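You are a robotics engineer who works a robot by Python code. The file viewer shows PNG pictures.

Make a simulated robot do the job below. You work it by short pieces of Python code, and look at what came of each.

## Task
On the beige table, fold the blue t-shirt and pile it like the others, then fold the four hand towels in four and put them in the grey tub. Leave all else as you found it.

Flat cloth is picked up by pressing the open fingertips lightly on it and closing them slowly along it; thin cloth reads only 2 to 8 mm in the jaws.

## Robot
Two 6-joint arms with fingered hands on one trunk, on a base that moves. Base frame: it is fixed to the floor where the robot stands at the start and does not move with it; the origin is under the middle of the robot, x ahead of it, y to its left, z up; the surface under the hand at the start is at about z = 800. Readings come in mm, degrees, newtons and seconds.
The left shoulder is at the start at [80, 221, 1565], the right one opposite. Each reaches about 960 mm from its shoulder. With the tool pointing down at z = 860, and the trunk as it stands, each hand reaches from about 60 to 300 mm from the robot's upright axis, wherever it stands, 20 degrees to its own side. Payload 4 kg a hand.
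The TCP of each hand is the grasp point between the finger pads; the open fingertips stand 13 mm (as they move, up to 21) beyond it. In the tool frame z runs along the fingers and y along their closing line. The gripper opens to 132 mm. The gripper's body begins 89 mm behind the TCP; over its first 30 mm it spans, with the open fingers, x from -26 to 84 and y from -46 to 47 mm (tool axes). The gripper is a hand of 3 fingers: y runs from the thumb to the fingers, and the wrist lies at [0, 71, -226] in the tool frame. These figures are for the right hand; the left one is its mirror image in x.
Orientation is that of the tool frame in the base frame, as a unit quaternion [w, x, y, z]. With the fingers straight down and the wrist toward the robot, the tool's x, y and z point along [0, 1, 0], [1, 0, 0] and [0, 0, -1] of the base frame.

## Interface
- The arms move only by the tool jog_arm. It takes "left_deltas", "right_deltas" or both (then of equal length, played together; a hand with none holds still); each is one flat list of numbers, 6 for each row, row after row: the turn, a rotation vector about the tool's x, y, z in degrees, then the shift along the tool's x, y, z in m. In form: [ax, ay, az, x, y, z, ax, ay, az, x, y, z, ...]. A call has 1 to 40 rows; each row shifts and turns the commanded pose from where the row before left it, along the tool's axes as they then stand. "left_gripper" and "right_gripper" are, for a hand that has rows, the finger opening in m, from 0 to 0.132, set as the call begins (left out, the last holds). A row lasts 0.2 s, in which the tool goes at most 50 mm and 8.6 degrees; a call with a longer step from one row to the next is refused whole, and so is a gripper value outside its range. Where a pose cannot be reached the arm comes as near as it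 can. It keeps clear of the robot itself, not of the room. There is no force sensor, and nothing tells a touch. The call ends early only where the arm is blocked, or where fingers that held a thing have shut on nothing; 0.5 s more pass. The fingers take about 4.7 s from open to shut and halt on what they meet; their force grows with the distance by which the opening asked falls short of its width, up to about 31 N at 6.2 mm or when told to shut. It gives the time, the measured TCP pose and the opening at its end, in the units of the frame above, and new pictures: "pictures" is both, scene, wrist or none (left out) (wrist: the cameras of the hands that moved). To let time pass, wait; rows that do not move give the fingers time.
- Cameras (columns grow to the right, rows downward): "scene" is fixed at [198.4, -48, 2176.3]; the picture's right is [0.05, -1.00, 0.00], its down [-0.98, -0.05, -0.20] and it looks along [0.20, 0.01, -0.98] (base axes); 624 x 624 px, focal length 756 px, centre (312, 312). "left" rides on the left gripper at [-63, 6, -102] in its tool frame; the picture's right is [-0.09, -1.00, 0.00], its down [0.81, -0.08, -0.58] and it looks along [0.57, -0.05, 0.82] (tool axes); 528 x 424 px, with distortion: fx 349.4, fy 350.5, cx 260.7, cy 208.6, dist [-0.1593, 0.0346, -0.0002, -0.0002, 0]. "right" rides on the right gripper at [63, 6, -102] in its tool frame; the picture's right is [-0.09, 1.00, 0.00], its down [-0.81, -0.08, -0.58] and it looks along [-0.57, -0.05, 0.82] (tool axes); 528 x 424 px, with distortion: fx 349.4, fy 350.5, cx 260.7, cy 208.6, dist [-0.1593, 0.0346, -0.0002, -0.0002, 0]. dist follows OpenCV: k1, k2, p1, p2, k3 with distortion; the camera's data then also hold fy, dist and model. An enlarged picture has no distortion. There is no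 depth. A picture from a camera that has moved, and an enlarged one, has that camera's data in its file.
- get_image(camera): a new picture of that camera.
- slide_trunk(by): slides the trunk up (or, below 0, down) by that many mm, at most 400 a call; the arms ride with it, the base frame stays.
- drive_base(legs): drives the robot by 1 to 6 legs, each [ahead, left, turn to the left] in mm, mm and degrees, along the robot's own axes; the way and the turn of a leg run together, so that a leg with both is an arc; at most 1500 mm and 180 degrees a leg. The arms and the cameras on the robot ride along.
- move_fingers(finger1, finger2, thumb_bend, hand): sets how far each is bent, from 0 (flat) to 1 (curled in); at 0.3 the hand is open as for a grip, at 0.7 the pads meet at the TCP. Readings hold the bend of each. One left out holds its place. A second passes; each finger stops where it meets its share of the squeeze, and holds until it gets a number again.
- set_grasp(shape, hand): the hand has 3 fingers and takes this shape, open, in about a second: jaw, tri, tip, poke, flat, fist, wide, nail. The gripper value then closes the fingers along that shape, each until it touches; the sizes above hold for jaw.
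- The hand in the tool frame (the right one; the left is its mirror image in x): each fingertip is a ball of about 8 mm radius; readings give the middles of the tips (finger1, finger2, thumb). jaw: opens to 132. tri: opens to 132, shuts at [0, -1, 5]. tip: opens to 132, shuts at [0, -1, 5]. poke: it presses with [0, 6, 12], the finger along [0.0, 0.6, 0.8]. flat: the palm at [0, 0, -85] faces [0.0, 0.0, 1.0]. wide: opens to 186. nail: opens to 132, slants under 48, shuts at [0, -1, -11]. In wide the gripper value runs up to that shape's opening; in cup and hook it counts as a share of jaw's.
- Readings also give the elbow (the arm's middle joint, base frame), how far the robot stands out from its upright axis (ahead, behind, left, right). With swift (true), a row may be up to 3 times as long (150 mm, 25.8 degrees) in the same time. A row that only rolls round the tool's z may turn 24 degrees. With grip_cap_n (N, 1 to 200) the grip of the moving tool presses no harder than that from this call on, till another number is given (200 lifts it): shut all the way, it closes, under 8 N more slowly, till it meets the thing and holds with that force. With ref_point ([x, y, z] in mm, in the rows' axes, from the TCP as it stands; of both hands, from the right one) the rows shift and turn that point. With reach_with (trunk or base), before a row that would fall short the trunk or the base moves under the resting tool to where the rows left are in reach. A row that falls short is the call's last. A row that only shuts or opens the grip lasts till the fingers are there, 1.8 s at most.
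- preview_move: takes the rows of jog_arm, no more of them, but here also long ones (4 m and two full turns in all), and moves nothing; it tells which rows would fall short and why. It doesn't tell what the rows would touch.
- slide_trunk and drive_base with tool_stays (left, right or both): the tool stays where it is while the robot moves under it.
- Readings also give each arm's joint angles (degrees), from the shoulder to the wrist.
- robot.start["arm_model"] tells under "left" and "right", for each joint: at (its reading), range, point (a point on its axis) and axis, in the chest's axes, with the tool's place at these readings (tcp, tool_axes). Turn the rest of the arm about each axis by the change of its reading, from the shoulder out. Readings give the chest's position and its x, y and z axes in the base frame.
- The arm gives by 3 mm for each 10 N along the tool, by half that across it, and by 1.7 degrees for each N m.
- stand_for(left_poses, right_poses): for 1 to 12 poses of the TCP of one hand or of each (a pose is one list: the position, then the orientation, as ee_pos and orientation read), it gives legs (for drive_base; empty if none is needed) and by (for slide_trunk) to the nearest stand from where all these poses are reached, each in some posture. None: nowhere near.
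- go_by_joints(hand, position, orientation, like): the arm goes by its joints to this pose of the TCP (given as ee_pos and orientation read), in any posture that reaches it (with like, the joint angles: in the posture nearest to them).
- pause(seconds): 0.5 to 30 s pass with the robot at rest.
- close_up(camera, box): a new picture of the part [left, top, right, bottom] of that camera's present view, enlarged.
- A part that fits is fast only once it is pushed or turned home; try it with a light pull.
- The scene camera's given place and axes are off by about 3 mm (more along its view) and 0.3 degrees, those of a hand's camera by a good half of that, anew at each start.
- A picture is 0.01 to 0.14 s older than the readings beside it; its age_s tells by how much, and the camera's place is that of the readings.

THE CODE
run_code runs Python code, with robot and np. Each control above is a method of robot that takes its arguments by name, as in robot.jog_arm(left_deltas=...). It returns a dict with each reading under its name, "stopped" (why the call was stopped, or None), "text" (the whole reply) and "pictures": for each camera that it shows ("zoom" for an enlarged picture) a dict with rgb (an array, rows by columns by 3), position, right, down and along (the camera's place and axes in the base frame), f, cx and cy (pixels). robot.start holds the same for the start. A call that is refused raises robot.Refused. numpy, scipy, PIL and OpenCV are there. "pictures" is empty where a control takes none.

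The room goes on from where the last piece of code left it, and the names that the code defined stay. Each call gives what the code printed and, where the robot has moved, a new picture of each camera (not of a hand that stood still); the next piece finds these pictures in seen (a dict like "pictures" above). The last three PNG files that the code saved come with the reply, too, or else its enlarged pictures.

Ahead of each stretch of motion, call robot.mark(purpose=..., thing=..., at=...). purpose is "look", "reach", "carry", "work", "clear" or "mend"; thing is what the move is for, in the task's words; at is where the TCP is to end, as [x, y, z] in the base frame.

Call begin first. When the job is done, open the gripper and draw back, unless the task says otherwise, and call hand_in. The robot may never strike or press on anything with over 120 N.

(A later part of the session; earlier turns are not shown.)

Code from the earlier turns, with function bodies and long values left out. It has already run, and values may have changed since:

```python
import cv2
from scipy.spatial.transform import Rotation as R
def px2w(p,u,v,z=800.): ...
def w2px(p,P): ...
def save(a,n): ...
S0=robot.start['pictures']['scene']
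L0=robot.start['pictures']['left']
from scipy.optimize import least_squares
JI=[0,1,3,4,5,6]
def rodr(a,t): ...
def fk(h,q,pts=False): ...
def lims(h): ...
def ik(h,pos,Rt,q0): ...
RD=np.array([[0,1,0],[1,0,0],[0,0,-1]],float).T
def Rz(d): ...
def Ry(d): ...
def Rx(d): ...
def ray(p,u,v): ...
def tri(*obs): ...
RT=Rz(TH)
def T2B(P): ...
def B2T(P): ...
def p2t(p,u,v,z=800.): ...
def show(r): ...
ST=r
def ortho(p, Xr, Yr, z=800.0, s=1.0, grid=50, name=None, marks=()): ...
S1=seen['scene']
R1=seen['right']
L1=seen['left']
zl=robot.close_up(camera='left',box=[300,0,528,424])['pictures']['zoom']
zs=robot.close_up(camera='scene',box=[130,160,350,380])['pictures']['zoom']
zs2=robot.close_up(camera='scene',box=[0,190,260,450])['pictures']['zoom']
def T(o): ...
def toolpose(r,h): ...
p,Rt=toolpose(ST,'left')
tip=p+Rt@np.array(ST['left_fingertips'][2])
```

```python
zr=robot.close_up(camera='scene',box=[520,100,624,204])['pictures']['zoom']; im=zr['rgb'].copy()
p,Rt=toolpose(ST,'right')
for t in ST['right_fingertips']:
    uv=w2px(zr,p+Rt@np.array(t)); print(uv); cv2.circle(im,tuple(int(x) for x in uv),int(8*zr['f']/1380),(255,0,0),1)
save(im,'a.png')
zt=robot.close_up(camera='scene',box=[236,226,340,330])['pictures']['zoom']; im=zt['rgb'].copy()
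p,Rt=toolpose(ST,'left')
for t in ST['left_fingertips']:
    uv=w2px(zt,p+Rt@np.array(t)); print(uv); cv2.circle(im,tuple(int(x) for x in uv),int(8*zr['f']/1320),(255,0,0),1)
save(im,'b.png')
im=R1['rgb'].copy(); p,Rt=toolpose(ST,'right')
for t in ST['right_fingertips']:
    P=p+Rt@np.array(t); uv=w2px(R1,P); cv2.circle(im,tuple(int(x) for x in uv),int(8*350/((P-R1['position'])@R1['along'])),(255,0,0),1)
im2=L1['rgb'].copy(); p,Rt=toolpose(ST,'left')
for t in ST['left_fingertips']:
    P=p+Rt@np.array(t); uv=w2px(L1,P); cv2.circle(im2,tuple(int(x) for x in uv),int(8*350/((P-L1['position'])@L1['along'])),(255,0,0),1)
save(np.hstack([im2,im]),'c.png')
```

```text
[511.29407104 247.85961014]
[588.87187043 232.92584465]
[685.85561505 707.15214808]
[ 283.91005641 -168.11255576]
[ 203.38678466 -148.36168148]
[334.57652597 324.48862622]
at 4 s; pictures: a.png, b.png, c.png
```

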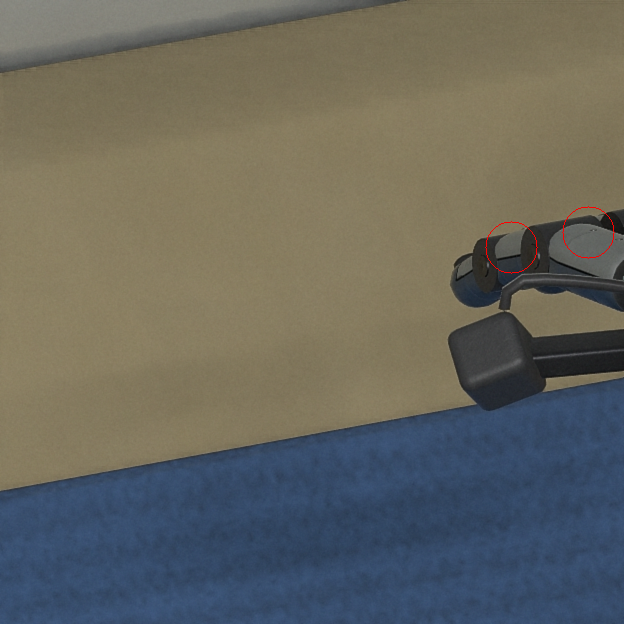

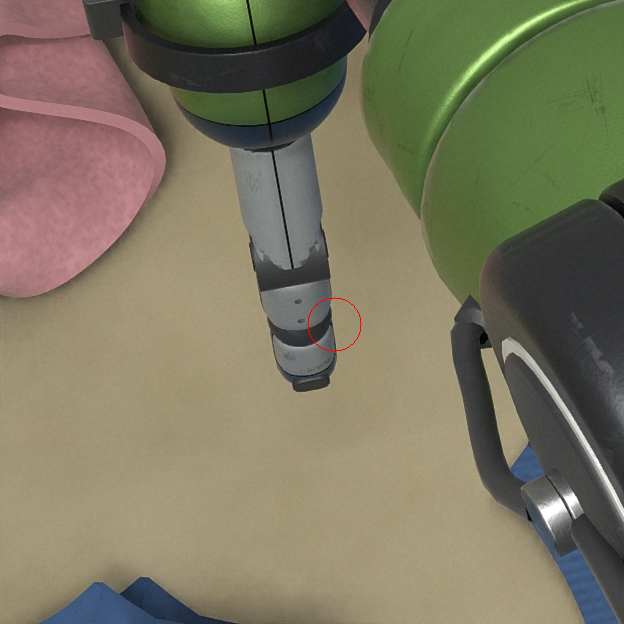

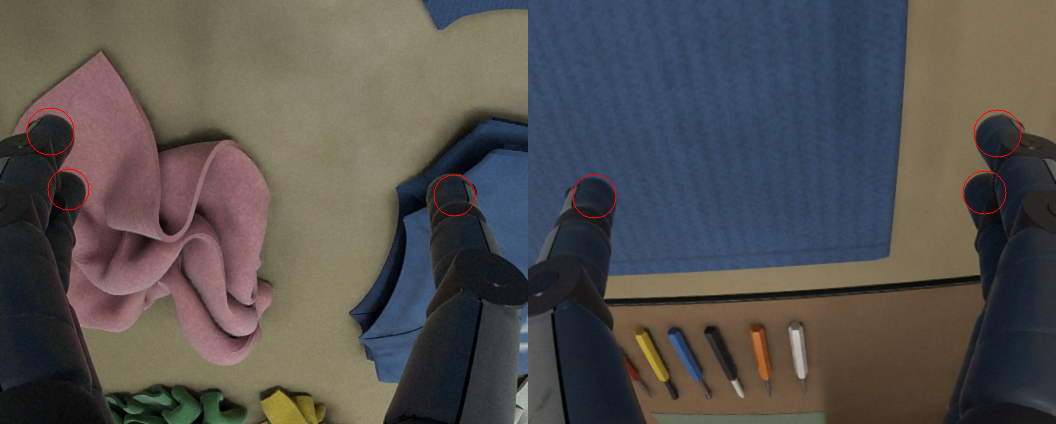

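```python
pR,RR=toolpose(ST,'right'); pL,RL=toolpose(ST,'left')
known=[(zr,477,280,pR+RR@np.array(ST['right_fingertips'][0])),(zt,306,358,pL+RL@np.array(ST['left_fingertips'][2]))]
pairs=[((zl,762/2,431/2),(zs,521/1.5,694/1.5)),((zl,750/2,380/2),(zs,554/1.5,690/1.5)),((zl,684/2,648/2),(zs,183/1.5,770/1.5)),((zl,666/2,599/2),(zs,218/1.5,749/1.5)),((zl,843/2,84/2),(S1,319,307)),((zl,219/2,129/2),(S0,283.5,210)),((L0,258,196),(zs2,167/1.5,211/1.5)),((L0,239,97),(zs2,279/1.5,215/1.5)),((L0,472,45),(zs2,345/1.5,480/1.5)),((L0,401,241),(zs2,43/1.5,469/1.5))]
def corr(p,x):
    q=dict(p); M=R.from_rotvec(np.radians(x[:3])).as_matrix()
    for k in ('right','down','along'): q[k]=M@np.array(p[k])
    q['position']=np.array(p['position'])+x[3:6]; return q
def res(x):
    o=list(x[:3]/0.3)+list(x[3:6]/np.array([3,3,5]))
    for p,u,v,P in known: o+=list((w2px(corr(p,x),P)-[u,v])/4)
    for a,b in pairs:
        o1,d1=ray(*a); o2,d2=ray(corr(b[0],x),b[1],b[2]); n=np.cross(d1,d2); o.append((o2-o1)@n/np.linalg.norm(n)/2)
    return o
sol=least_squares(res,np.zeros(6)); SC=sol.x; print(SC.round(2),np.round(sol.fun,1))
def fix(p): return corr(p,SC) if np.linalg.norm(np.array(p['position'])-[198.4,-48,2176.3])<1 else p
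for a,b in pairs: print(T(tri(a,(fix(b[0]),b[1],b[2]))))
S1f=fix(S1)
for n,(u,v) in dict(neck1=(319,307),neck2=(336.5,390),slfar=(376,143),slfar2=(453,170),armfar=(449,195),e1=(623,165),slnear2=(528,478),armnear=(512,454.5),e2=(623,433),shfar=(336,235),shnear=(383,457),tn=(300,528.5),tf=(300,152)).items(): print(n,p2t(S1f,u,v).round())
for n,(u,v) in dict(pileBL=(174,545),pileBR=(327,513),pileTL=(141,366),pileTR=(297,334)).items(): print(n,p2t(S1f,u,v,835).round())
```

```text
[-0.31 -0.3  -0.02  1.72 -0.73  0.1 ] [-1.  -1.  -0.1  0.6 -0.2  0.   0.4  0.2  0.1 -1.2  0.   0.4  0.1 -0.7
  1.2 -0.5 -0.7  0.4  0.  -0.5]
(array([458.7, -44.3, 819.8]), [0.0, 0.0])
(array([461.7, -57.7, 801.5]), [0.4, 0.4])
(array([453. , 102.9, 821.4]), [0.1, 0.1])
(array([462.7,  89.2, 800.6]), [0.7, 0.7])
(array([ 468.9, -169.1,  804.1]), [1.2, 1.2])
(array([ 662.2, -139.3,  816.9]), [0.5, 0.5])
(array([654.9, 295.6, 859.6]), [0.7, 0.7])
(array([660.1, 254.1, 810.8]), [0.4, 0.4])
(array([515.5, 239.9, 805.2]), [0.0, 0.0])
(array([549.9, 390.5, 805. ]), [0.5, 0.5])
neck1 [ 470. -170.  800.]
neck2 [ 312. -172.  800.]
slfar [ 770. -342.  800.]
slfar2 [ 687. -477.  800.]
armfar [ 639. -458.  800.]
e1 [ 636. -804.  800.]
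slnear2 [  94. -477.  800.]
armnear [ 139. -459.  800.]
e2 [ 138. -665.  800.]
shfar [ 601. -229.  800.]
shnear [ 179. -231.  800.]
tn [ 86. -62. 800.]
tf [ 779. -193.  800.]
pileBL [102. 153. 835.]
pileBR [ 104. -113.  835.]
pileTL [416. 164. 835.]
pileTR [ 421. -120.  835.]
at 4 s; pictures: none, as the robot has not moved
```

```python
from scipy.spatial.transform import Slerp
from scipy.interpolate import CubicSpline, PchipInterpolator
H=('left','right')
def ori(yaw,fwd=0,side=0):
    # yaw about vertical; fwd: fingers lean toward +X ; side: fingers lean toward +Y
    return Ry(-fwd)@Rx(side)@Rz(yaw)@RD
def meas(h,r=None):
    p,Rt=toolpose(r or ST,h); return B2T(p),RT.T@Rt
CMD={}
def sync(hs=H):
    for h in hs: CMD[h]=meas(h)
sync()
def qnow(h): return np.array([ST[h+'_joint angles'][j] for j in JI])
def chestpose(dz=0,base=None):
    if base is None:
        c=B2T(ST['chest position'])+[0,0,dz]; A=RT.T@np.array(ST['chest axes']).T
    else:
        A=Rz(base[2]); c=np.array([base[0],base[1],0])+A@[4,0,base[3]]
    return c,A
def reach(h,p,Rt,q0=None,dz=0,base=None):
    c,A=chestpose(dz,base)
    return ik(h,A.T@(np.asarray(p,float)-c),A.T@Rt,qnow(h) if q0 is None else q0)
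def chk(h,poses,dz=0,base=None,q0=None,verbose=True,every=1):
    q=qnow(h) if q0 is None else q0; c,A=chestpose(dz,base); out=[];es=[]
    for i,(p,Rt) in enumerate(poses):
        q,e=reach(h,p,Rt,q,dz,base); out.append(q); es.append(e)
        if verbose and (i%every==0 or i==len(poses)-1):
            P=fk(h,q,True)[2]
            print(' ',h[0],i,np.round(p).astype(int),'err %.0f'%e,q.round().astype(int),'wrist',(c+A@P[4]).round().astype(int),'elb',(c+A@P[2]).round().astype(int))
    return np.array(out),np.array(es)
for dz in (-150,-220,-280):
    print(dz)
    chk('left',[((600,-330,900),ori(-90)),((730,-355,818),ori(-90,10)),((527,-355,1000),ori(-90,5)),((325,-355,830),ori(-90,15)),((325,-355,830),ori(-90,0)),((85,-380,818),ori(-90)),((417,-380,830),ori(-90,-25))],dz)
    chk('right',[((560,-800,900),ori(90)),((625,-855,818),ori(90)),((527,-855,920),ori(90)),((430,-855,830),ori(90,15)),((430,-855,830),ori(90,0)),((153,-855,818),ori(90)),((350,-855,830),ori(90,-25))],dz)
```

```text
-150
  l 0 [ 600 -330  900] err 0 [ -11   24   78  -41 -107  -89] wrist [ 600 -401 1126] elb [ 265 -332 1088]
  l 1 [ 730 -355  818] err 6 [-12  53  12 -44 -71 -57] wrist [ 684 -424 1043] elb [ 396 -362 1220]
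  l 2 [ 527 -355 1000] err 184 [ -18   67    2  -40 -102  -68] wrist [ 717 -498 1151] elb [ 424 -404 1306]
  l 3 [ 325 -355  830] err 242 [-43  37   2 -41 -95 -19] wrist [ 403 -599  850] elb [ 267 -471 1139]
  l 4 [ 325 -355  830] err 217 [-31  42   2 -35 -95 -46] wrist [ 498 -546  887] elb [ 319 -438 1160]
  l 5 [  85 -380  818] err 262 [ -88   30    2   -1 -103   -1] wrist [  89 -662  798] elb [  86 -514 1108]
  l 6 [ 417 -380  830] err 96 [ -20   50    2  -30 -100  -73] wrist [ 603 -484  960] elb [ 373 -400 1202]
  r 0 [ 560 -800  900] err 0 [  -1   16   90  -41 -103 -100] wrist [ 560 -729 1126] elb [ 221 -734 1066]
  r 1 [ 625 -855  818] err 0 [  5  28  59 -40 -84 -92] wrist [ 625 -784 1044] elb [ 287 -754 1101]
  r 2 [ 527 -855  920] err 0 [   6   12   99  -41 -102 -108] wrist [ 527 -784 1146] elb [ 196 -749 1057]
  r 3 [ 430 -855  830] err 0 [  9 -13 110 -38 -78 -92] wrist [ 371 -784 1048] elb [  32 -729 1042]
  r 4 [ 430 -855  830] err 0 [   8   -4  103  -39  -92 -102] wrist [ 430 -784 1056] elb [  89 -738 1039]
  r 5 [ 153 -855  818] err 0 [  33  -46  128  -37  -63 -111] wrist [ 153 -784 1044] elb [-126 -602 1129]
  r 6 [ 350 -855  830] err 0 [   7   -2   98  -45 -108 -116] wrist [ 445 -784 1035] elb [ 104 -740 1039]
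-220
  l 0 [ 600 -330  900] err 0 [ -11   26   87  -44 -115  -97] wrist [ 600 -401 1126] elb [ 277 -335 1026]
  l 1 [ 730 -355  818] err 0 [-12  43  43 -41 -88 -72] wrist [ 691 -426 1040] elb [ 359 -354 1098]
  l 2 [ 527 -355 1000] err 68 [ -16   16  114  -50 -115 -105] wrist [ 490 -409 1185] elb [ 214 -332  994]
  l 3 [ 325 -355  830] err 0 [ -35  -23  130  -45 -115  -66] wrist [ 266 -426 1048] elb [ -10 -231  984]
  l 4 [ 325 -355  830] err 31 [ -24  -18  126  -40 -115  -82] wrist [ 314 -402 1043] elb [   7 -261  976]
  l 5 [  85 -380  818] err 78 [ -79  -50  138   -6 -115  -13] wrist [  96 -370 1023] elb [  29  -36 1075]
  l 6 [ 417 -380  830] err 91 [ -16    9   90  -38 -115 -100] wrist [ 501 -417  991] elb [ 171 -321  980]
  r 0 [ 560 -800  900] err 0 [  -1   19   98  -43 -111 -108] wrist [ 560 -729 1126] elb [ 238 -734 1004]
  r 1 [ 625 -855  818] err 0 [   5   27   72  -40  -94 -100] wrist [ 625 -784 1044] elb [ 282 -754 1028]
  r 2 [ 527 -855  920] err 0 [   6   16  106  -43 -110 -116] wrist [ 527 -784 1146] elb [ 219 -751  996]
  r 3 [ 430 -855  830] err 0 [   9  -12  121  -37  -88 -100] wrist [ 371 -784 1048] elb [  41 -730  971]
  r 4 [ 430 -855  830] err 0 [   8   -3  114  -40 -101 -109] wrist [ 430 -784 1056] elb [ 100 -739  969]
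  r 5 [ 153 -855  818] err 0 [  33  -48  141  -35  -71 -118] wrist [ 153 -784 1044] elb [-134 -596 1068]
  r 6 [ 350 -855  830] err 3 [   8   -1  108  -49 -115 -126] wrist [ 444 -785 1033] elb [ 109 -740  970]
-280
  l 0 [ 600 -330  900] err 30 [ -11   28   91  -46 -115 -103] wrist [ 598 -395 1109] elb [ 288 -335  972]
  l 1 [ 730 -355  818] err 0 [-12  42  55 -41 -96 -79] wrist [ 691 -426 1040] elb [ 354 -353 1033]
  l 2 [ 527 -355 1000] err 95 [ -16   19  118  -55 -115 -112] wrist [ 485 -411 1168] elb [ 234 -339  944]
  l 3 [ 325 -355  830] err 23 [ -31  -23  139  -46 -115  -75] wrist [ 261 -405 1038] elb [ -16 -235  925]
  l 4 [ 325 -355  830] err 60 [ -21  -19  134  -41 -115  -89] wrist [ 301 -381 1029] elb [  -3 -262  918]
  l 5 [  85 -380  818] err 99 [ -59  -54  147  -16 -115  -37] wrist [ 112 -346 1013] elb [ -66  -52 1035]
  l 6 [ 417 -380  830] err 127 [ -15    7  100  -42 -115 -107] wrist [ 485 -404  978] elb [ 158 -316  917]
  r 0 [ 560 -800  900] err 12 [  -1   22  103  -46 -115 -114] wrist [ 558 -731 1119] elb [ 256 -735  953]
  r 1 [ 625 -855  818] err 0 [   5   28   80  -41 -101 -106] wrist [ 625 -784 1044] elb [ 289 -755  973]
  r 2 [ 527 -855  920] err 10 [   6   20  111  -45 -115 -123] wrist [ 524 -785 1140] elb [ 242 -754  946]
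  r 3 [ 430 -855  830] err 0 [   9   -9  129  -37  -96 -106] wrist [ 371 -784 1048] elb [  61 -733  909]
  r 4 [ 430 -855  830] err 0 [   8    1  121  -42 -109 -116] wrist [ 430 -784 1056] elb [ 121 -742  911]
  r 5 [ 153 -855  818] err 20 [  31  -47  147  -35  -80 -121] wrist [ 163 -787 1025] elb [-131 -608 1000]
  r 6 [ 350 -855  830] err 34 [   9   -1  116  -51 -115 -133] wrist [ 430 -794 1020] elb [ 108 -741  910]
at 4 s; pictures: none, as the robot has not moved
```

```python
SEED={'left':np.array([0,10,90,-40,-90,-95.]),'right':np.array([0,10,90,-40,-90,-95.])}
def reach(h,p,Rt,q0=None,dz=0,base=None):
    c,A=chestpose(dz,base); pp=A.T@(np.asarray(p,float)-c); RR=A.T@Rt
    best=ik(h,pp,RR,SEED[h] if q0 is None else q0)
    if best[1]>0.5 and q0 is not None:
        b=ik(h,pp,RR,SEED[h])
        if b[1]<best[1]-1: best=b
    return best
for dz in (-160,):
  for yaw in (-90,-110,-130):
    print(dz,yaw)
    chk('left',[((600,-330,1040),ori(yaw)),((725,-355,818),ori(yaw,10)),((527,-355,990),ori(yaw,5)),((325,-355,830),ori(yaw,0)),((325,-355,830),ori(yaw,-20)),((85,-380,818),ori(yaw)),((251,-380,970),ori(yaw)),((417,-380,830),ori(yaw,0))],dz,q0=SEED['left'])
```

```text
-160 -90
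  l 0 [ 600 -330 1040] err 40 [ -11   29   93  -47 -115 -105] wrist [ 597 -394 1244] elb [ 292 -335 1095]
  l 1 [ 725 -355  818] err 0 [-12  49  21 -43 -76 -61] wrist [ 686 -426 1040] elb [ 383 -360 1189]
  l 2 [ 527 -355  990] err 33 [ -16   13  108  -47 -115  -97] wrist [ 499 -415 1196] elb [ 200 -329 1049]
  l 3 [ 325 -355  830] err 2 [ -28  -16  116  -39 -115  -74] wrist [ 324 -424 1055] elb [  21 -263 1034]
  l 4 [ 325 -355  830] err 49 [ -18   -9  104  -36 -115  -91] wrist [ 387 -396 1023] elb [  61 -288 1028]
  l 5 [  85 -380  818] err 52 [ -86  -43  126   -2 -115   -4] wrist [  87 -400 1028] elb [  67  -65 1106]
  l 6 [ 251 -380  970] err 87 [ -28  -33  145  -37 -115  -80] wrist [ 222 -370 1164] elb [ -69 -215 1068]
  l 7 [ 417 -380  830] err 0 [ -25   -2  102  -40 -114  -78] wrist [ 417 -451 1056] elb [ 106 -306 1029]
-160 -110
  l 0 [ 600 -330 1040] err 0 [ -12   28   99  -44 -113 -121] wrist [ 576 -396 1266] elb [ 285 -337 1091]
  l 1 [ 725 -355  818] err 0 [-12  39  40 -45 -70 -81] wrist [ 662 -421 1036] elb [ 341 -351 1138]
  l 2 [ 527 -355  990] err 0 [ -17   13  112  -45 -111 -113] wrist [ 483 -421 1213] elb [ 195 -331 1048]
  l 3 [ 325 -355  830] err 0 [ -30  -20  119  -41 -103  -88] wrist [ 301 -421 1056] elb [   3 -250 1039]
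  l 4 [ 325 -355  830] err 0 [ -23   -9  109  -36 -115 -105] wrist [ 379 -421 1050] elb [  63 -287 1028]
  l 5 [  85 -380  818] err 45 [ -88  -42  127  -14 -115  -25] wrist [  84 -406 1031] elb [  74  -70 1102]
  l 6 [ 251 -380  970] err 50 [ -37  -29  145  -42 -115  -94] wrist [ 219 -399 1176] elb [ -39 -205 1059]
  l 7 [ 417 -380  830] err 0 [ -26   -5  106  -41 -102  -93] wrist [ 393 -446 1056] elb [  84 -296 1028]
-160 -130
  l 0 [ 600 -330 1040] err 0 [ -11   25  104  -35 -104 -136] wrist [ 554 -384 1266] elb [ 269 -330 1081]
  l 1 [ 725 -355  818] err 0 [ -11   33   50  -44  -59 -101] wrist [ 641 -409 1032] elb [ 313 -342 1112]
  l 2 [ 527 -355  990] err 0 [ -17    9  116  -38 -100 -128] wrist [ 462 -409 1211] elb [ 175 -323 1041]
  l 3 [ 325 -355  830] err 0 [ -30  -23  121  -39  -90 -103] wrist [ 279 -409 1056] elb [ -19 -238 1046]
  l 4 [ 325 -355  830] err 0 [ -22  -12  113  -31 -103 -120] wrist [ 359 -409 1058] elb [  42 -279 1030]
  l 5 [  85 -380  818] err 32 [ -97  -41  127  -21 -115  -37] wrist [  65 -412 1036] elb [ 109  -77 1098]
  l 6 [ 251 -380  970] err 11 [ -46  -27  147  -45 -115 -106] wrist [ 206 -424 1191] elb [ -13 -197 1053]
  l 7 [ 417 -380  830] err 0 [ -25   -9  110  -39  -89 -108] wrist [ 371 -434 1056] elb [  62 -286 1028]
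at 4 s; pictures: none, as the robot has not moved
```

```python
def rows_from(h,poses,start=None):
    p0,R0=start or CMD[h]; out=[]
    for p,Rt in poses:
        out+=list(np.degrees(R.from_matrix(R0.T@Rt).as_rotvec()))+list(R0.T@(np.asarray(p,float)-p0)/1000); p0,R0=np.asarray(p,float),Rt
    return [float(x) for x in out]
def ease(n,k=0.25):
    t=(np.arange(n)+.5)/n; v=np.minimum(1,np.minimum(t,1-t)/k+0.25) if k>0 else np.ones(n); return np.cumsum(v)/v.sum()
def spline(way,n,k=0.25,knots=None):
    # way: list of (p,R) incl. start; smooth path, n rows
    P=np.array([w[0] for w in way],float); Rs=R.from_matrix([w[1] for w in way])
    if knots is None:
        d=np.linalg.norm(np.diff(P,axis=0),axis=1); a=np.degrees((Rs[:-1].inv()*Rs[1:]).magnitude())*5.5
        knots=np.r_[0,np.cumsum(np.maximum(np.maximum(d,a),1e-3))]
    knots=np.array(knots,float)/knots[-1]; s=np.clip(ease(n,k),0,1)
    return list(zip(PchipInterpolator(knots,P)(s),Slerp(knots,Rs)(s).as_matrix()))
def maxstep(h,poses,start=None):
    a=np.array(rows_from(h,poses,start)).reshape(-1,6); return np.linalg.norm(a[:,3:],axis=1).max()*1000,np.linalg.norm(a[:,:3],axis=1).max()
def plan(v=45,w=8.2,k=0.25,nmin=1,knots=None,start=None,**ways):
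    st={h:(start or CMD)[h] for h in ways}
    for n in range(nmin,200):
        out={h:spline([st[h]]+list(ways[h]),n,k,knots) for h in ways}
        if all(maxstep(h,out[h],st[h])[0]<=v and maxstep(h,out[h],st[h])[1]<=w for h in ways): return out
def cat(*pl): return {h:sum([list(p[h]) for p in pl],[]) for h in pl[0]}
def ends(pl): return {**CMD,**{h:pl[h][-1] for h in pl}}
def preview(pl):
    n=len(next(iter(pl.values())))
    idx=list(range(n)) if n<=40 else list(np.linspace(0,n-1,40).round().astype(int))
    r=robot.preview_move(**{h+'_deltas':rows_from(h,[pl[h][i] for i in idx]) for h in pl}); print(n,'rows:',r['text'][:900]); return r
def go(pl,grip=None,quiet=False,**kw):
    global ST
    n=len(next(iter(pl.values())))
    for i in range(0,n,40):
        a={h+'_deltas':rows_from(h,pl[h][i:i+40]) for h in pl}
        if grip and i==0: a.update({h+'_gripper':g/1000 for h,g in grip.items()})
        r=robot.jog_arm(**a,**kw); ST=r
        for h in pl: CMD[h]=(np.array(pl[h][min(i+40,n)-1][0],float),pl[h][min(i+40,n)-1][1])
        extra=[l for l in r['text'].split('\n') if not any(l.startswith(x) for x in ('t:','left_','right_','trunk travel','robot x','stands out','chest'))]
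        if r['stopped'] or extra: print('!!',r['stopped'],extra)
        if r['stopped']: break
    if not quiet: rep(pl.keys())
    return r
def rep(hs=H):
    for h in hs:
        p,Rt=meas(h); print(f"t={ST['t']} {h} at",p.round(1),'d',(p-CMD[h][0]).round(1),'ang %.1f'%np.degrees(R.from_matrix(Rt@CMD[h][1].T).magnitude()),'w',ST[h+'_width'],'q',qnow(h).round().astype(int),'tipz',[round(float((p+Rt@np.array(t))[2]-8),1) for t in ST[h+'_fingertips']],'cz',ST['chest position'][2])
def mark(pu,th,P): robot.mark(purpose=pu,thing=th,at=[round(float(x)) for x in T2B(P)])
def trunk(by,**kw):
    global ST
    ST=robot.slide_trunk(by=by,**kw); sync(); print(ST['stopped']); rep()
def drive(legs,**kw):
    global ST
    ST=robot.drive_base(legs=legs,**kw); sync(); show(ST)
pl=plan(left=[((715,-355,1010),ori(-110,10))],right=[((615,-845,1010),ori(110))])
preview(pl); chk('left',pl['left'],every=4); chk('right',pl['right'],every=4);
```

```text
16 rows: every row is in reach
left fingertips at the last pose, as now bent (base frame): [[757.0, -253.0, 1001.0], [781.0, -256.0, 1005.0], [785.0, -107.0, 1014.0]]
right fingertips at the last pose, as now bent (base frame): [[744.0, -625.0, 1006.0], [764.0, -612.0, 1006.0], [836.0, -742.0, 1006.0]]
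  l 0 [ 574 -124  917] err 2 [ 17  49  12 -13 -98 -17] wrist [ 642 -129 1144] elb [ 374 -207 1345]
  l 4 [ 611 -184  942] err 0 [   7   39   35  -25 -104  -36] wrist [ 662 -229 1168] elb [ 345 -264 1298]
  l 8 [ 653 -254  969] err 0 [ -3  36  45 -37 -97 -57] wrist [ 662 -326 1194] elb [ 331 -308 1283]
  l 12 [ 695 -323  997] err 0 [-10  35  52 -43 -84 -78] wrist [ 654 -398 1218] elb [ 321 -338 1278]
  l 15 [ 715 -355 1010] err 0 [-12  35  53 -43 -76 -88] wrist [ 652 -421 1228] elb [ 320 -348 1278]
  r 0 [ 568 -730  920] err 0 [  -1   34   40   -1 -114   -2] wrist [ 639 -726 1146] elb [ 320 -732 1275]
  r 4 [ 580 -760  944] err 0 [  -1   32   47  -20 -114  -32] wrist [ 641 -723 1169] elb [ 311 -731 1268]
  r 8 [ 594 -794  971] err 0 [  -1   28   60  -36 -105  -66] wrist [ 626 -731 1196] elb [ 287 -734 1251]
  r 12 [ 608 -829  997] err 0 [  2  23  72 -40 -89 -99] wrist [ 602 -758 1223] elb [ 259 -744 1234]
  r 15 [ 615 -845 1010] err 0 [   5   21   77  -36  -80 -114] wrist [ 591 -779 1236] elb [ 248 -750 1229]
at 4 s; pictures: scene
```

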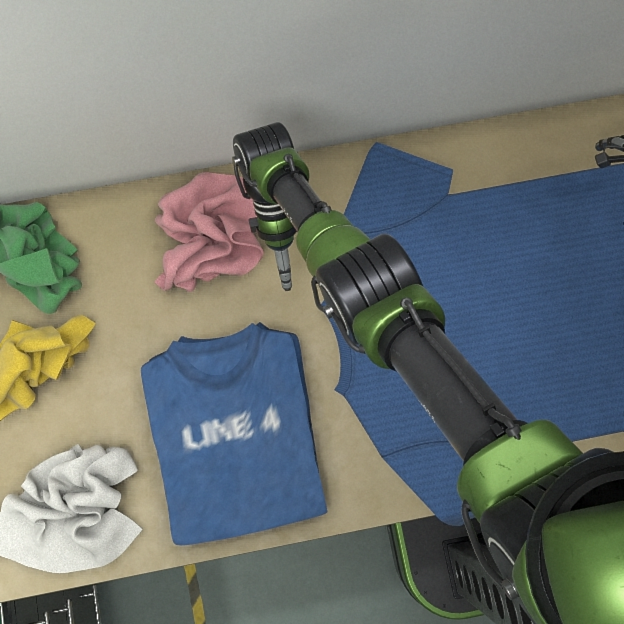

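```python
for h in H:
    p,Rt=pl[h][-1]; print([T2B(p+Rt@np.array(t)).round(1).tolist() for t in ST[h+'_fingertips']])
    p,Rt=CMD[h]
    for row in np.array(rows_from(h,pl[h])).reshape(-1,6):
        Rt=Rt@R.from_rotvec(np.radians(row[:3])).as_matrix(); p=p+Rt@row[3:]*1000
    print('alt',[T2B(p+Rt@np.array(t)).round(1).tolist() for t in ST[h+'_fingertips']])
```

```text
[[758.4, -250.0, 999.4], [782.5, -251.7, 1002.3], [786.7, -103.4, 1010.1]]
alt [[731.2, -274.5, 997.7], [755.3, -276.2, 1000.6], [759.5, -127.9, 1008.4]]
[[744.9, -622.5, 1004.8], [764.5, -609.6, 1005.9], [837.0, -739.5, 1005.5]]
alt [[757.5, -612.0, 1004.8], [777.1, -599.2, 1005.9], [849.6, -729.0, 1005.5]]
at 4 s; pictures: none, as the robot has not moved
```

```python
mark('reach','blue t-shirt',(715,-355,860))
r=go(pl,grip={'left':48,'right':48},pictures='wrist'); PA=r['pictures']
trunk(-150)
for h in H: print(ST[h+'_fingertips'],ST[h+'_bend'])
```

```text
!! None ["left joints allow a turn about the tool's z of: [70.0, -60.0]", "right joints allow a turn about the tool's z of: [70.0, -50.0]"]
t=8.5 left at [ 711.8 -357.9 1013.2] d [-3.2 -2.9  3.2] ang 0.2 w 47.2 q [-13  33  57 -43 -78 -89] tipz [995.1, 1000.3, 1003.0] cz 1565.0
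t=8.5 right at [ 613.6 -847.4 1010.7] d [-1.4 -2.4  0.7] ang 0.3 w 47.6 q [   5   20   78  -36  -81 -114] tipz [997.5, 997.9, 998.5] cz 1565.0
None
t=11.1 left at [ 711.2 -357.5  863.3] d [0. 0. 0.] ang 0.0 w 47.2 q [-13  33  57 -43 -78 -89] tipz [845.2, 850.4, 853.1] cz 1414.9
t=11.1 right at [ 613.1 -846.6  860.9] d [0. 0. 0.] ang 0.0 w 47.6 q [   5   20   78  -36  -81 -114] tipz [847.7, 848.1, 848.7] cz 1414.9
[[-11.7, 32.4, 6.3], [11.9, 32.3, 4.9], [-0.1, -32.8, 4.3]] [0.55, 0.55, 0.56]
[[12.2, 31.3, 5.4], [-11.8, 30.7, 4.9], [0.5, -32.9, 4.0]] [0.56, 0.56, 0.55]
at 11 s; pictures: scene, right, left
```

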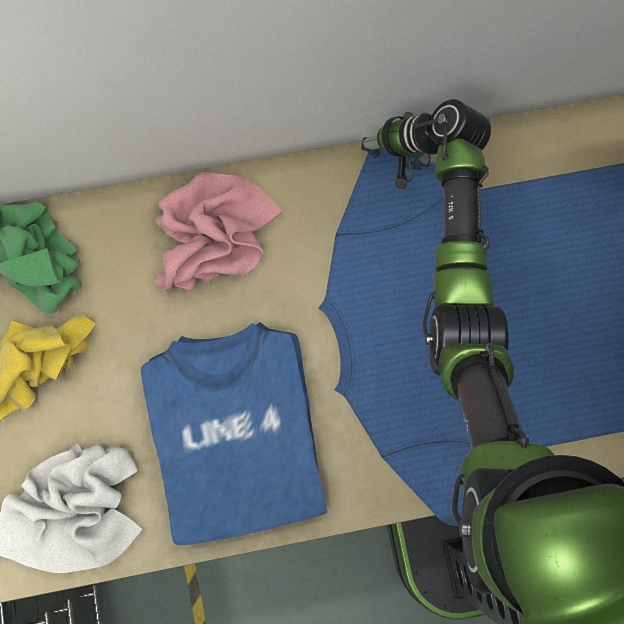

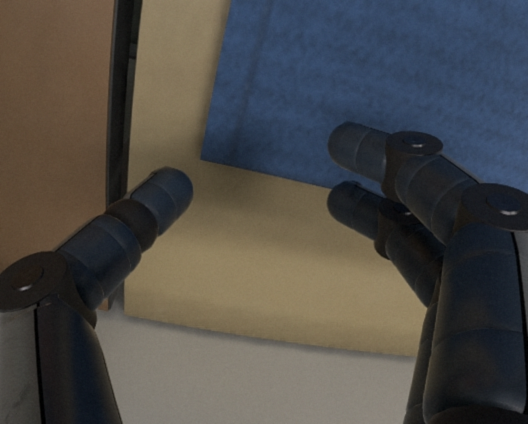

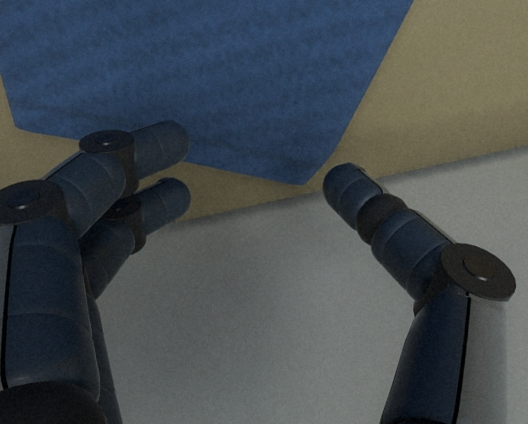

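```python
save(np.hstack([PA['left']['rgb'],PA['right']['rgb']]),'a.png')
def sub(p,u,v,w=5):
    g=cv2.cvtColor(p['rgb'],cv2.COLOR_RGB2GRAY).astype(np.float32); g=(p['rgb'][...,0].astype(np.float32))
    c=np.array([[[u,v]]],np.float32); cv2.cornerSubPix(g,c,(w,w),(-1,-1),(3,50,0.01)); return c[0,0]
R2=seen['right']; L2=seen['left']
hc=T2B([640,-878,801]); a=sub(PA['right'],*w2px(PA['right'],hc)); b=sub(R2,201,159); c=sub(R1,362,257); print(a,b,c)
print(T(tri((PA['right'],*a),(R2,*b),(R1,*c))), T(tri((R2,*b),(R1,*c))))
for P,uv in (([770,-342,801],(307,184)),([687,-477,801],(16,127))):
    a=sub(PA['left'],*w2px(PA['left'],T2B(P))); b=sub(L2,*uv); print(a,b,T(tri((PA['left'],*a),(L2,*b))),p2t(L2,*b,801))
print(T(tri((L2,307,184),(S1f,376,143))),T(tri((L2,16,127),(S1f,453,170))))
```

```text
[219.42929   80.354836] [199.61346 158.92902] [360.488  256.0458]
(array([ 639.3, -875.4,  801.6]), [2.6, 2.5, 0.7]) (array([ 637.9, -872.7,  804.3]), [0.2, 0.2])
[280.4723    75.427216] [303.3864 184.4321] (array([ 769.4, -343.3,  802.8]), [0.1, 0.1]) [ 770.99923593 -343.25053616  801.        ]
[100.61523   30.146282] [ 14.613228 125.86041 ] (array([ 686.2, -478.5,  802.7]), [0.3, 0.3]) [ 686.99528931 -479.86495113  801.        ]
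(array([ 767.9, -341.2,  804.8]), [0.1, 0.1]) (array([ 686. , -475.9,  804.9]), [0.4, 0.4])
at 11 s; pictures: a.png
```

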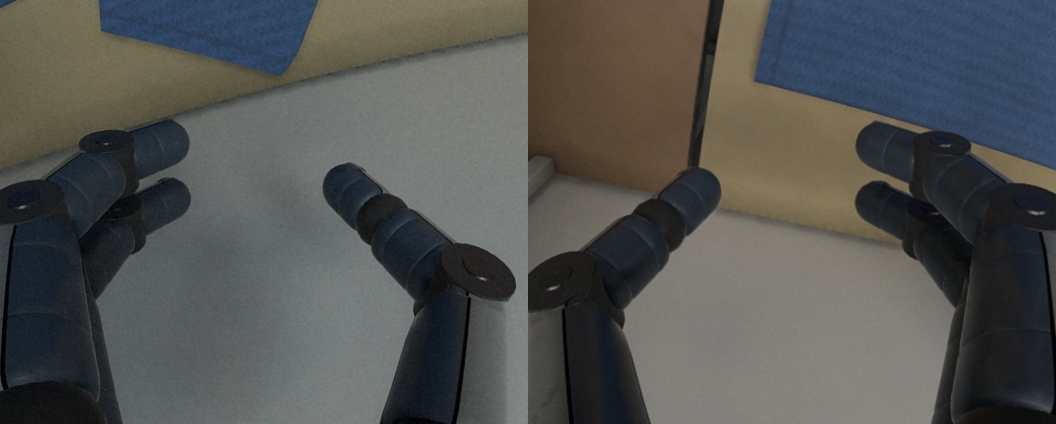

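```python
def orh(h,yaw,lean=0,roll=0):
    # lean: about the closing line, away from the hand's camera; roll: about tool x (positive: tips toward the thumb side)
    return Rz(yaw)@RD@Ry(lean if h=='left' else -lean)@Rx(roll)
pl=plan(v=14,left=[((720,-357,825),orh('left',-110,4)),((720,-357,814),orh('left',-110,4))],right=[((617,-838,825),orh('right',110)),((617,-838,814),orh('right',110))])
preview(pl)
mark('reach','blue t-shirt',(720,-357,814))
r=go(pl)
for h in H: print(ST[h+'_fingertips'],ST[h+'_bend'])
```

```text
5 rows: every row is in reach
left fingertips at the last pose, as now bent (base frame): [[769.0, -209.0, 807.0], [793.0, -212.0, 808.0], [788.0, -146.0, 810.0]]
right fingertips at the last pose, as now bent (base frame): [[770.0, -652.0, 808.0], [790.0, -638.0, 808.0], [815.0, -698.0, 810.0]]
!! None ["left joints allow a turn about the tool's z of: [70.0, 0.0]", "right joints allow a turn about the tool's z of: [290.0, -50.0]"]
t=12.8 left at [ 722.1 -358.   816. ] d [ 2.1 -1.   2. ] ang 0.3 w 48.0 q [-11  47  25 -43 -67 -81] tipz [802.5, 804.1, 803.6] cz 1415.1
t=12.8 right at [ 617.  -838.4  816.1] d [ 0.  -0.4  2.1] ang 0.6 w 48.0 q [   4   21   70  -37  -75 -109] tipz [802.7, 803.3, 804.0] cz 1415.1
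[[-12.0, 31.9, 4.8], [11.9, 32.3, 4.9], [-0.1, -32.8, 4.3]] [0.56, 0.55, 0.55]
[[12.2, 31.3, 5.4], [-11.8, 30.7, 4.9], [0.5, -32.9, 4.0]] [0.56, 0.56, 0.55]
at 13 s; pictures: scene, right, left
```

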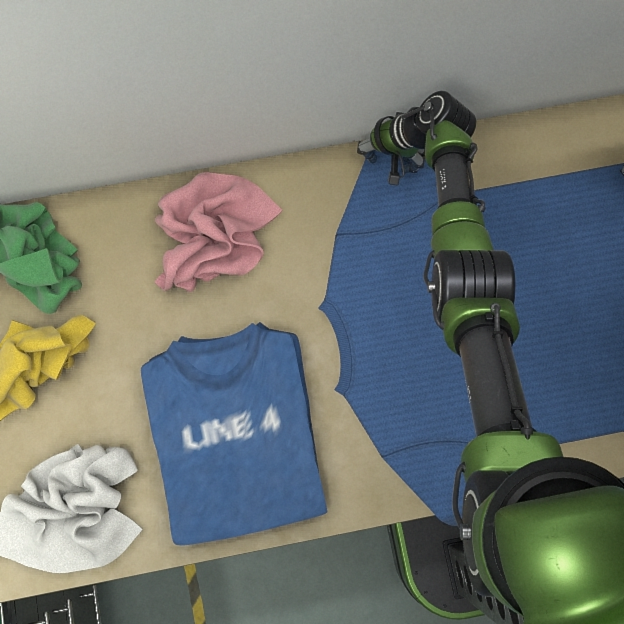

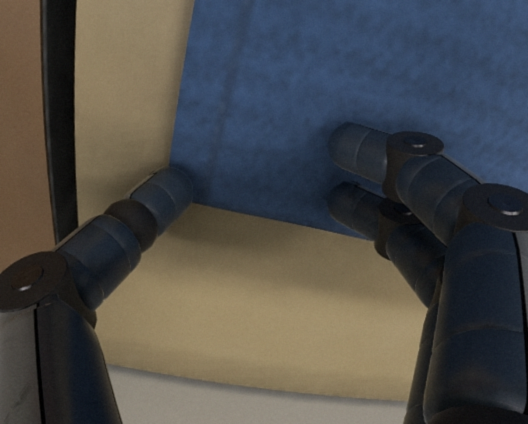

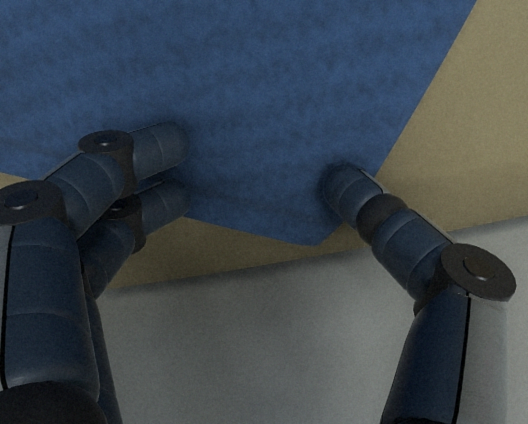

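```python
def hold(h,n): return [CMD[h]]*n
def slide(h,d,n,m=0):
    p,Rt=CMD[h]; d=np.asarray(d,float)
    return [(p+d*(i+1)/n,Rt) for i in range(n)]+[(p+d,Rt)]*m
mark('work','blue t-shirt',(720,-357,814))
pl={'left':hold('left',10),'right':slide('right',CMD['right'][1][:,1]*16,8,2)}
r=go(pl,grip={'left':0,'right':0})
for h in H: print(ST[h+'_fingertips'],ST[h+'_bend'])
```

```text
!! None ["left joints allow a turn about the tool's z of: [70.0, 0.0]", "right joints allow a turn about the tool's z of: [290.0, -50.0]"]
t=15.5 left at [ 722.5 -358.   815.7] d [ 2.5 -1.   1.7] ang 0.5 w 0.0 q [-11  47  24 -43 -67 -81] tipz [804.4, 802.6, 804.7] cz 1414.9
t=15.5 right at [ 612.4 -822.8  817.4] d [0.8 0.2 3.4] ang 0.6 w 0.0 q [   2   20   72  -38  -76 -108] tipz [804.1, 803.2, 805.5] cz 1414.9
[[-12.7, 11.2, 2.4], [11.9, 6.9, 6.0], [0.1, -3.6, 3.0]] [0.7, 0.7, 0.71]
[[12.3, 8.9, 5.2], [-12.7, 7.8, 6.3], [0.0, -9.6, 3.9]] [0.69, 0.69, 0.7]
at 16 s; pictures: scene, right, left
```

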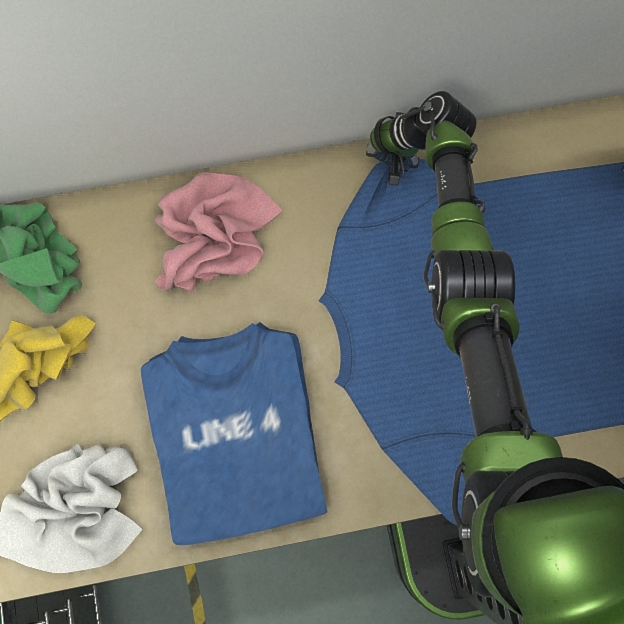

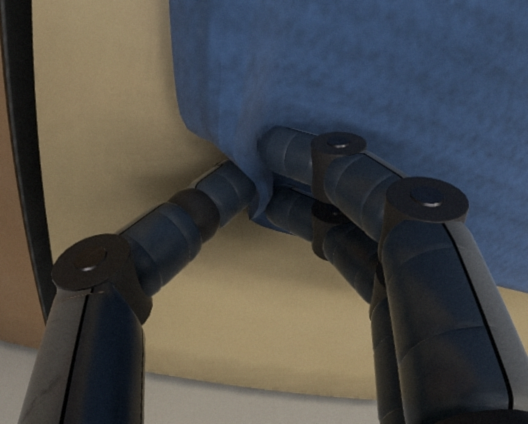

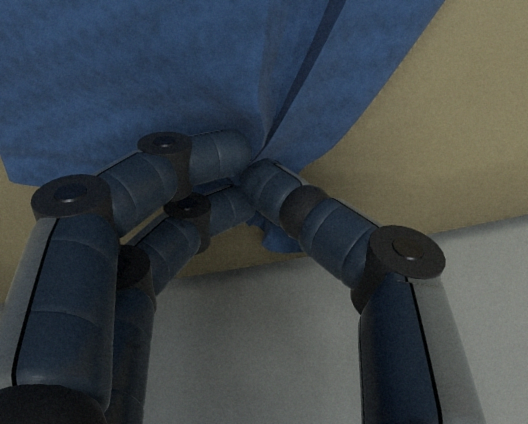

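```python
def scene(): return fix(robot.get_image(camera='scene')['pictures']['scene'])
def zoomT(Xr,Yr,z=800):
    P=T2B([[x,y,z] for x in Xr for y in Yr]); uv=w2px(S1f,P)
    b=[max(0,uv[:,0].min()),max(0,uv[:,1].min()),min(624,uv[:,0].max()),min(624,uv[:,1].max())]
    return fix(robot.close_up(camera='scene',box=[int(x) for x in b])['pictures']['zoom'])
def top(Xr,Yr,name,s=1.3,z=802,extra=(),**kw):
    zz=zoomT(Xr,Yr,z); ortho(list(extra)+[scene(),zz],Xr,Yr,z=z,s=s,name=name,**kw); return zz
top((0,800),(-930,-100),'a.png',extra=[seen['right']],s=1.2)
# keep the status lines short from now on
_old=go
def go(pl,grip=None,quiet=False,**kw):
    global ST
    n=len(next(iter(pl.values())))
    for i in range(0,n,40):
        a={h+'_deltas':rows_from(h,pl[h][i:i+40]) for h in pl}
        if grip and i==0: a.update({h+'_gripper':g/1000 for h,g in grip.items()})
        r=robot.jog_arm(**a,**kw); ST=r
        for h in pl: CMD[h]=(np.array(pl[h][min(i+40,n)-1][0],float),pl[h][min(i+40,n)-1][1])
        extra=[l for l in r['text'].split('\n') if not any(l.startswith(x) for x in ('t:','left_','right_','trunk travel','robot x','stands out','chest','left joints allow','right joints allow'))]
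        if r['stopped'] or extra: print('!!',r['stopped'],extra)
        if r['stopped']: break
    if not quiet: rep(pl.keys())
    return r
```

```text
code7:13: RuntimeWarning: overflow encountered in cast
  uv=w2px(pp,P).astype(np.float32)
at 16 s; pictures: a.png
```

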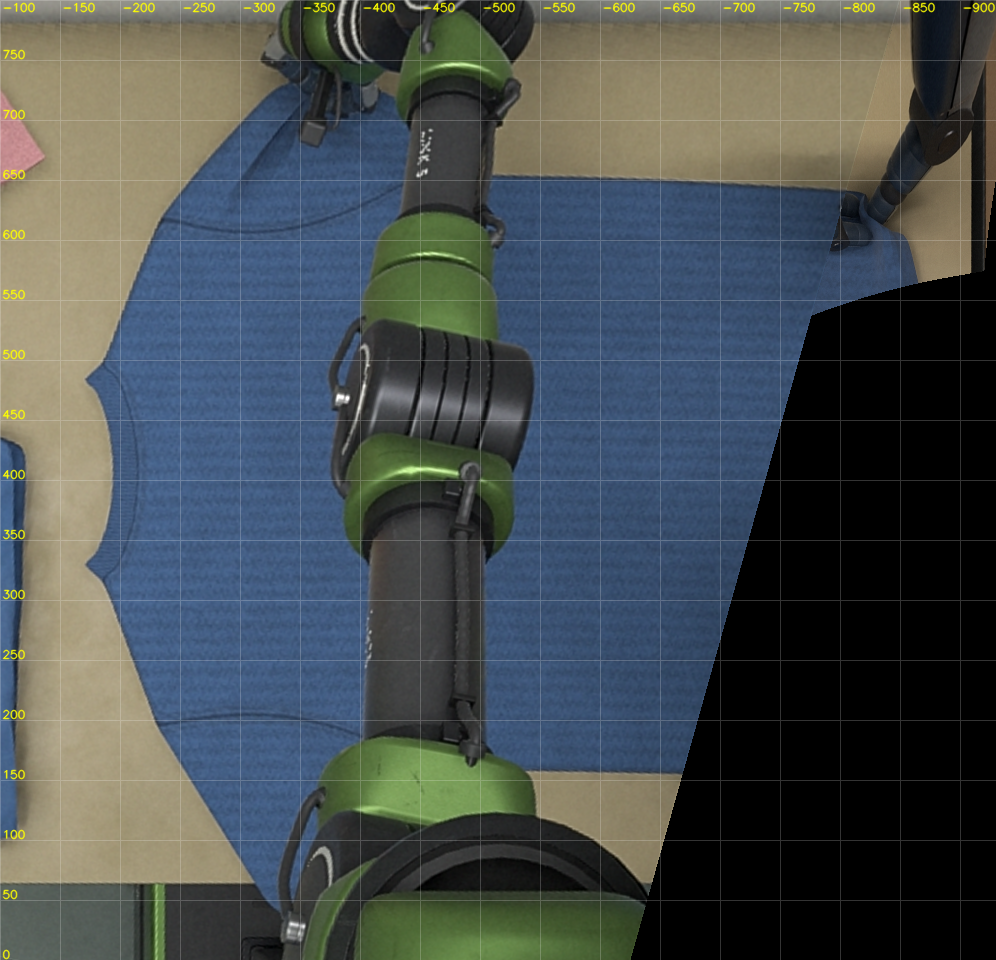

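```python
def arc(h,p1,R1,b,n,start=None,k=0.2,pw=1.0):
    p0,R0=start or CMD[h]; p1=np.asarray(p1,float); s=ease(n,k); th=np.pi*s; u=(1-np.cos(th))/2
    P=p0+np.outer(u,p1-p0); P[:,2]+=b*np.clip(np.sin(th),0,1)**pw
    return list(zip(P,Slerp([0,1],R.from_matrix([R0,R1]))(np.clip(s,0,1)).as_matrix()))
N=22
F1={'left':arc('left',(372,-368,830),orh('left',-105,25),140,N),'right':arc('right',(457,-820,828),orh('right',100,25),68,N)}
preview(F1); chk('left',F1['left'],every=4); chk('right',F1['right'],every=4); print(maxstep('left',F1['left']))
mark('work','blue t-shirt',(372,-368,830))
r=go({h:F1[h][:11] for h in H})
```

```text
22 rows: every row is in reach
left fingertips at the last pose, as now bent (base frame): [[438.0, -282.0, 822.0], [462.0, -278.0, 829.0], [450.0, -269.0, 828.0]]
right fingertips at the last pose, as now bent (base frame): [[626.0, -688.0, 817.0], [646.0, -680.0, 828.0], [641.0, -697.0, 823.0]]
  l 0 [ 720 -357  822] err 0 [-11  46  27 -42 -68 -82] wrist [ 679 -418 1047] elb [ 369 -356 1184]
  l 4 [ 689 -358  895] err 0 [-12  31  66 -39 -85 -95] wrist [ 636 -415 1118] elb [ 299 -344 1114]
  l 8 [ 601 -361  952] err 0 [ -14   16   98  -40  -97 -100] wrist [ 533 -414 1172] elb [ 216 -333 1066]
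  l 12 [ 491 -364  957] err 0 [ -19   -1  120  -42 -101  -97] wrist [ 408 -414 1173] elb [ 109 -308 1040]
  l 16 [ 403 -367  908] err 0 [-27 -18 127 -43 -95 -81] wrist [ 306 -413 1119] elb [   6 -261 1047]
  l 20 [ 372 -368  838] err 0 [-32 -25 119 -45 -85 -64] wrist [ 263 -412 1043] elb [ -29 -231 1060]
  l 21 [ 372 -368  830] err 0 [-32 -26 117 -45 -84 -62] wrist [ 261 -412 1034] elb [ -30 -230 1060]
  r 0 [ 611 -823  818] err 0 [   2   20   70  -38  -76 -107] wrist [ 586 -757 1044] elb [ 243 -745 1077]
  r 4 [ 598 -823  854] err 0 [   2   15   83  -36  -80 -109] wrist [ 557 -760 1078] elb [ 214 -745 1064]
  r 8 [ 559 -822  883] err 0 [   3    7   99  -35  -83 -108] wrist [ 501 -763 1105] elb [ 162 -744 1048]
  r 12 [ 510 -821  888] err 0 [   4   -3  110  -34  -81 -105] wrist [ 435 -765 1105] elb [  99 -741 1039]
  r 16 [ 471 -820  866] err 0 [  5 -12 114 -34 -74 -98] wrist [ 380 -766 1077] elb [  39 -736 1040]
  r 20 [ 457 -820  832] err 0 [  6 -16 111 -36 -65 -90] wrist [ 352 -767 1037] elb [  10 -733 1044]
  r 21 [ 457 -820  828] err 0 [  6 -16 111 -36 -64 -89] wrist [ 351 -767 1033] elb [   9 -732 1044]
(np.float64(28.03138624694718), np.float64(1.104120369203914))
t=19.0 left at [ 546.8 -362.7  961.8] d [ 0.8 -0.2 -0.2] ang 0.2 w 0.0 q [ -16    8  111  -41 -101 -100] tipz [947.7, 951.2, 952.9] cz 1414.9
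t=19.0 right at [ 534.4 -821.9  888.6] d [ 0.1 -0.4 -0.4] ang 0.4 w 0.0 q [   4    2  106  -34  -83 -108] tipz [872.8, 878.2, 876.6] cz 1414.9
at 19 s; pictures: scene, right, left
```

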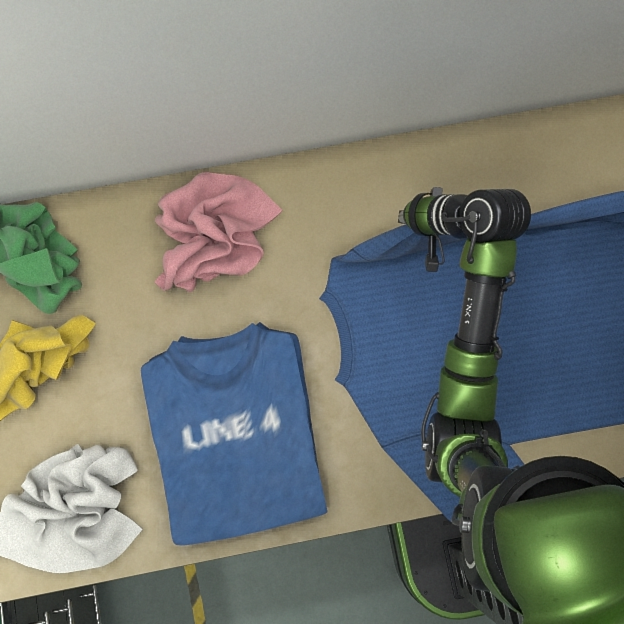

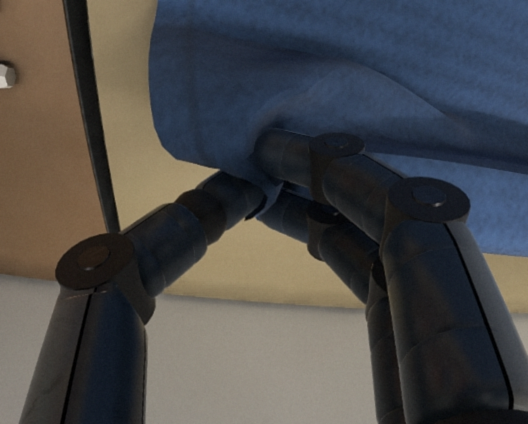

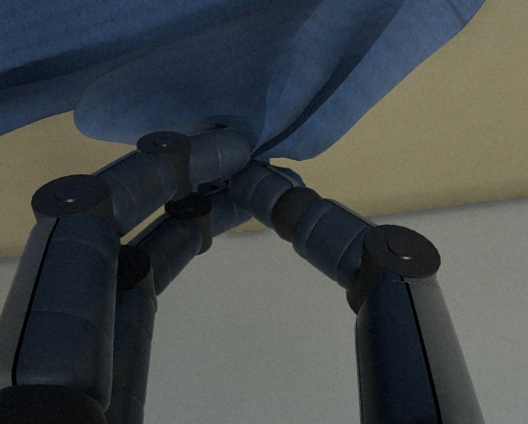

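```python
r=go({h:F1[h][11:] for h in H})
top((0,800),(-930,-100),'a.png',extra=[seen['right']],s=1.2);
```

```text
t=23.2 left at [ 372.8 -368.5  829.1] d [ 0.8 -0.5 -0.9] ang 0.5 w 0.0 q [-32 -26 118 -45 -84 -62] tipz [813.1, 821.0, 820.8] cz 1414.9
t=23.2 right at [ 457.4 -820.7  826.9] d [ 0.4 -0.7 -1.1] ang 0.3 w 0.0 q [  6 -17 111 -36 -64 -90] tipz [809.0, 819.4, 815.1] cz 1414.9
at 24 s; pictures: scene, right, left, a.png
```

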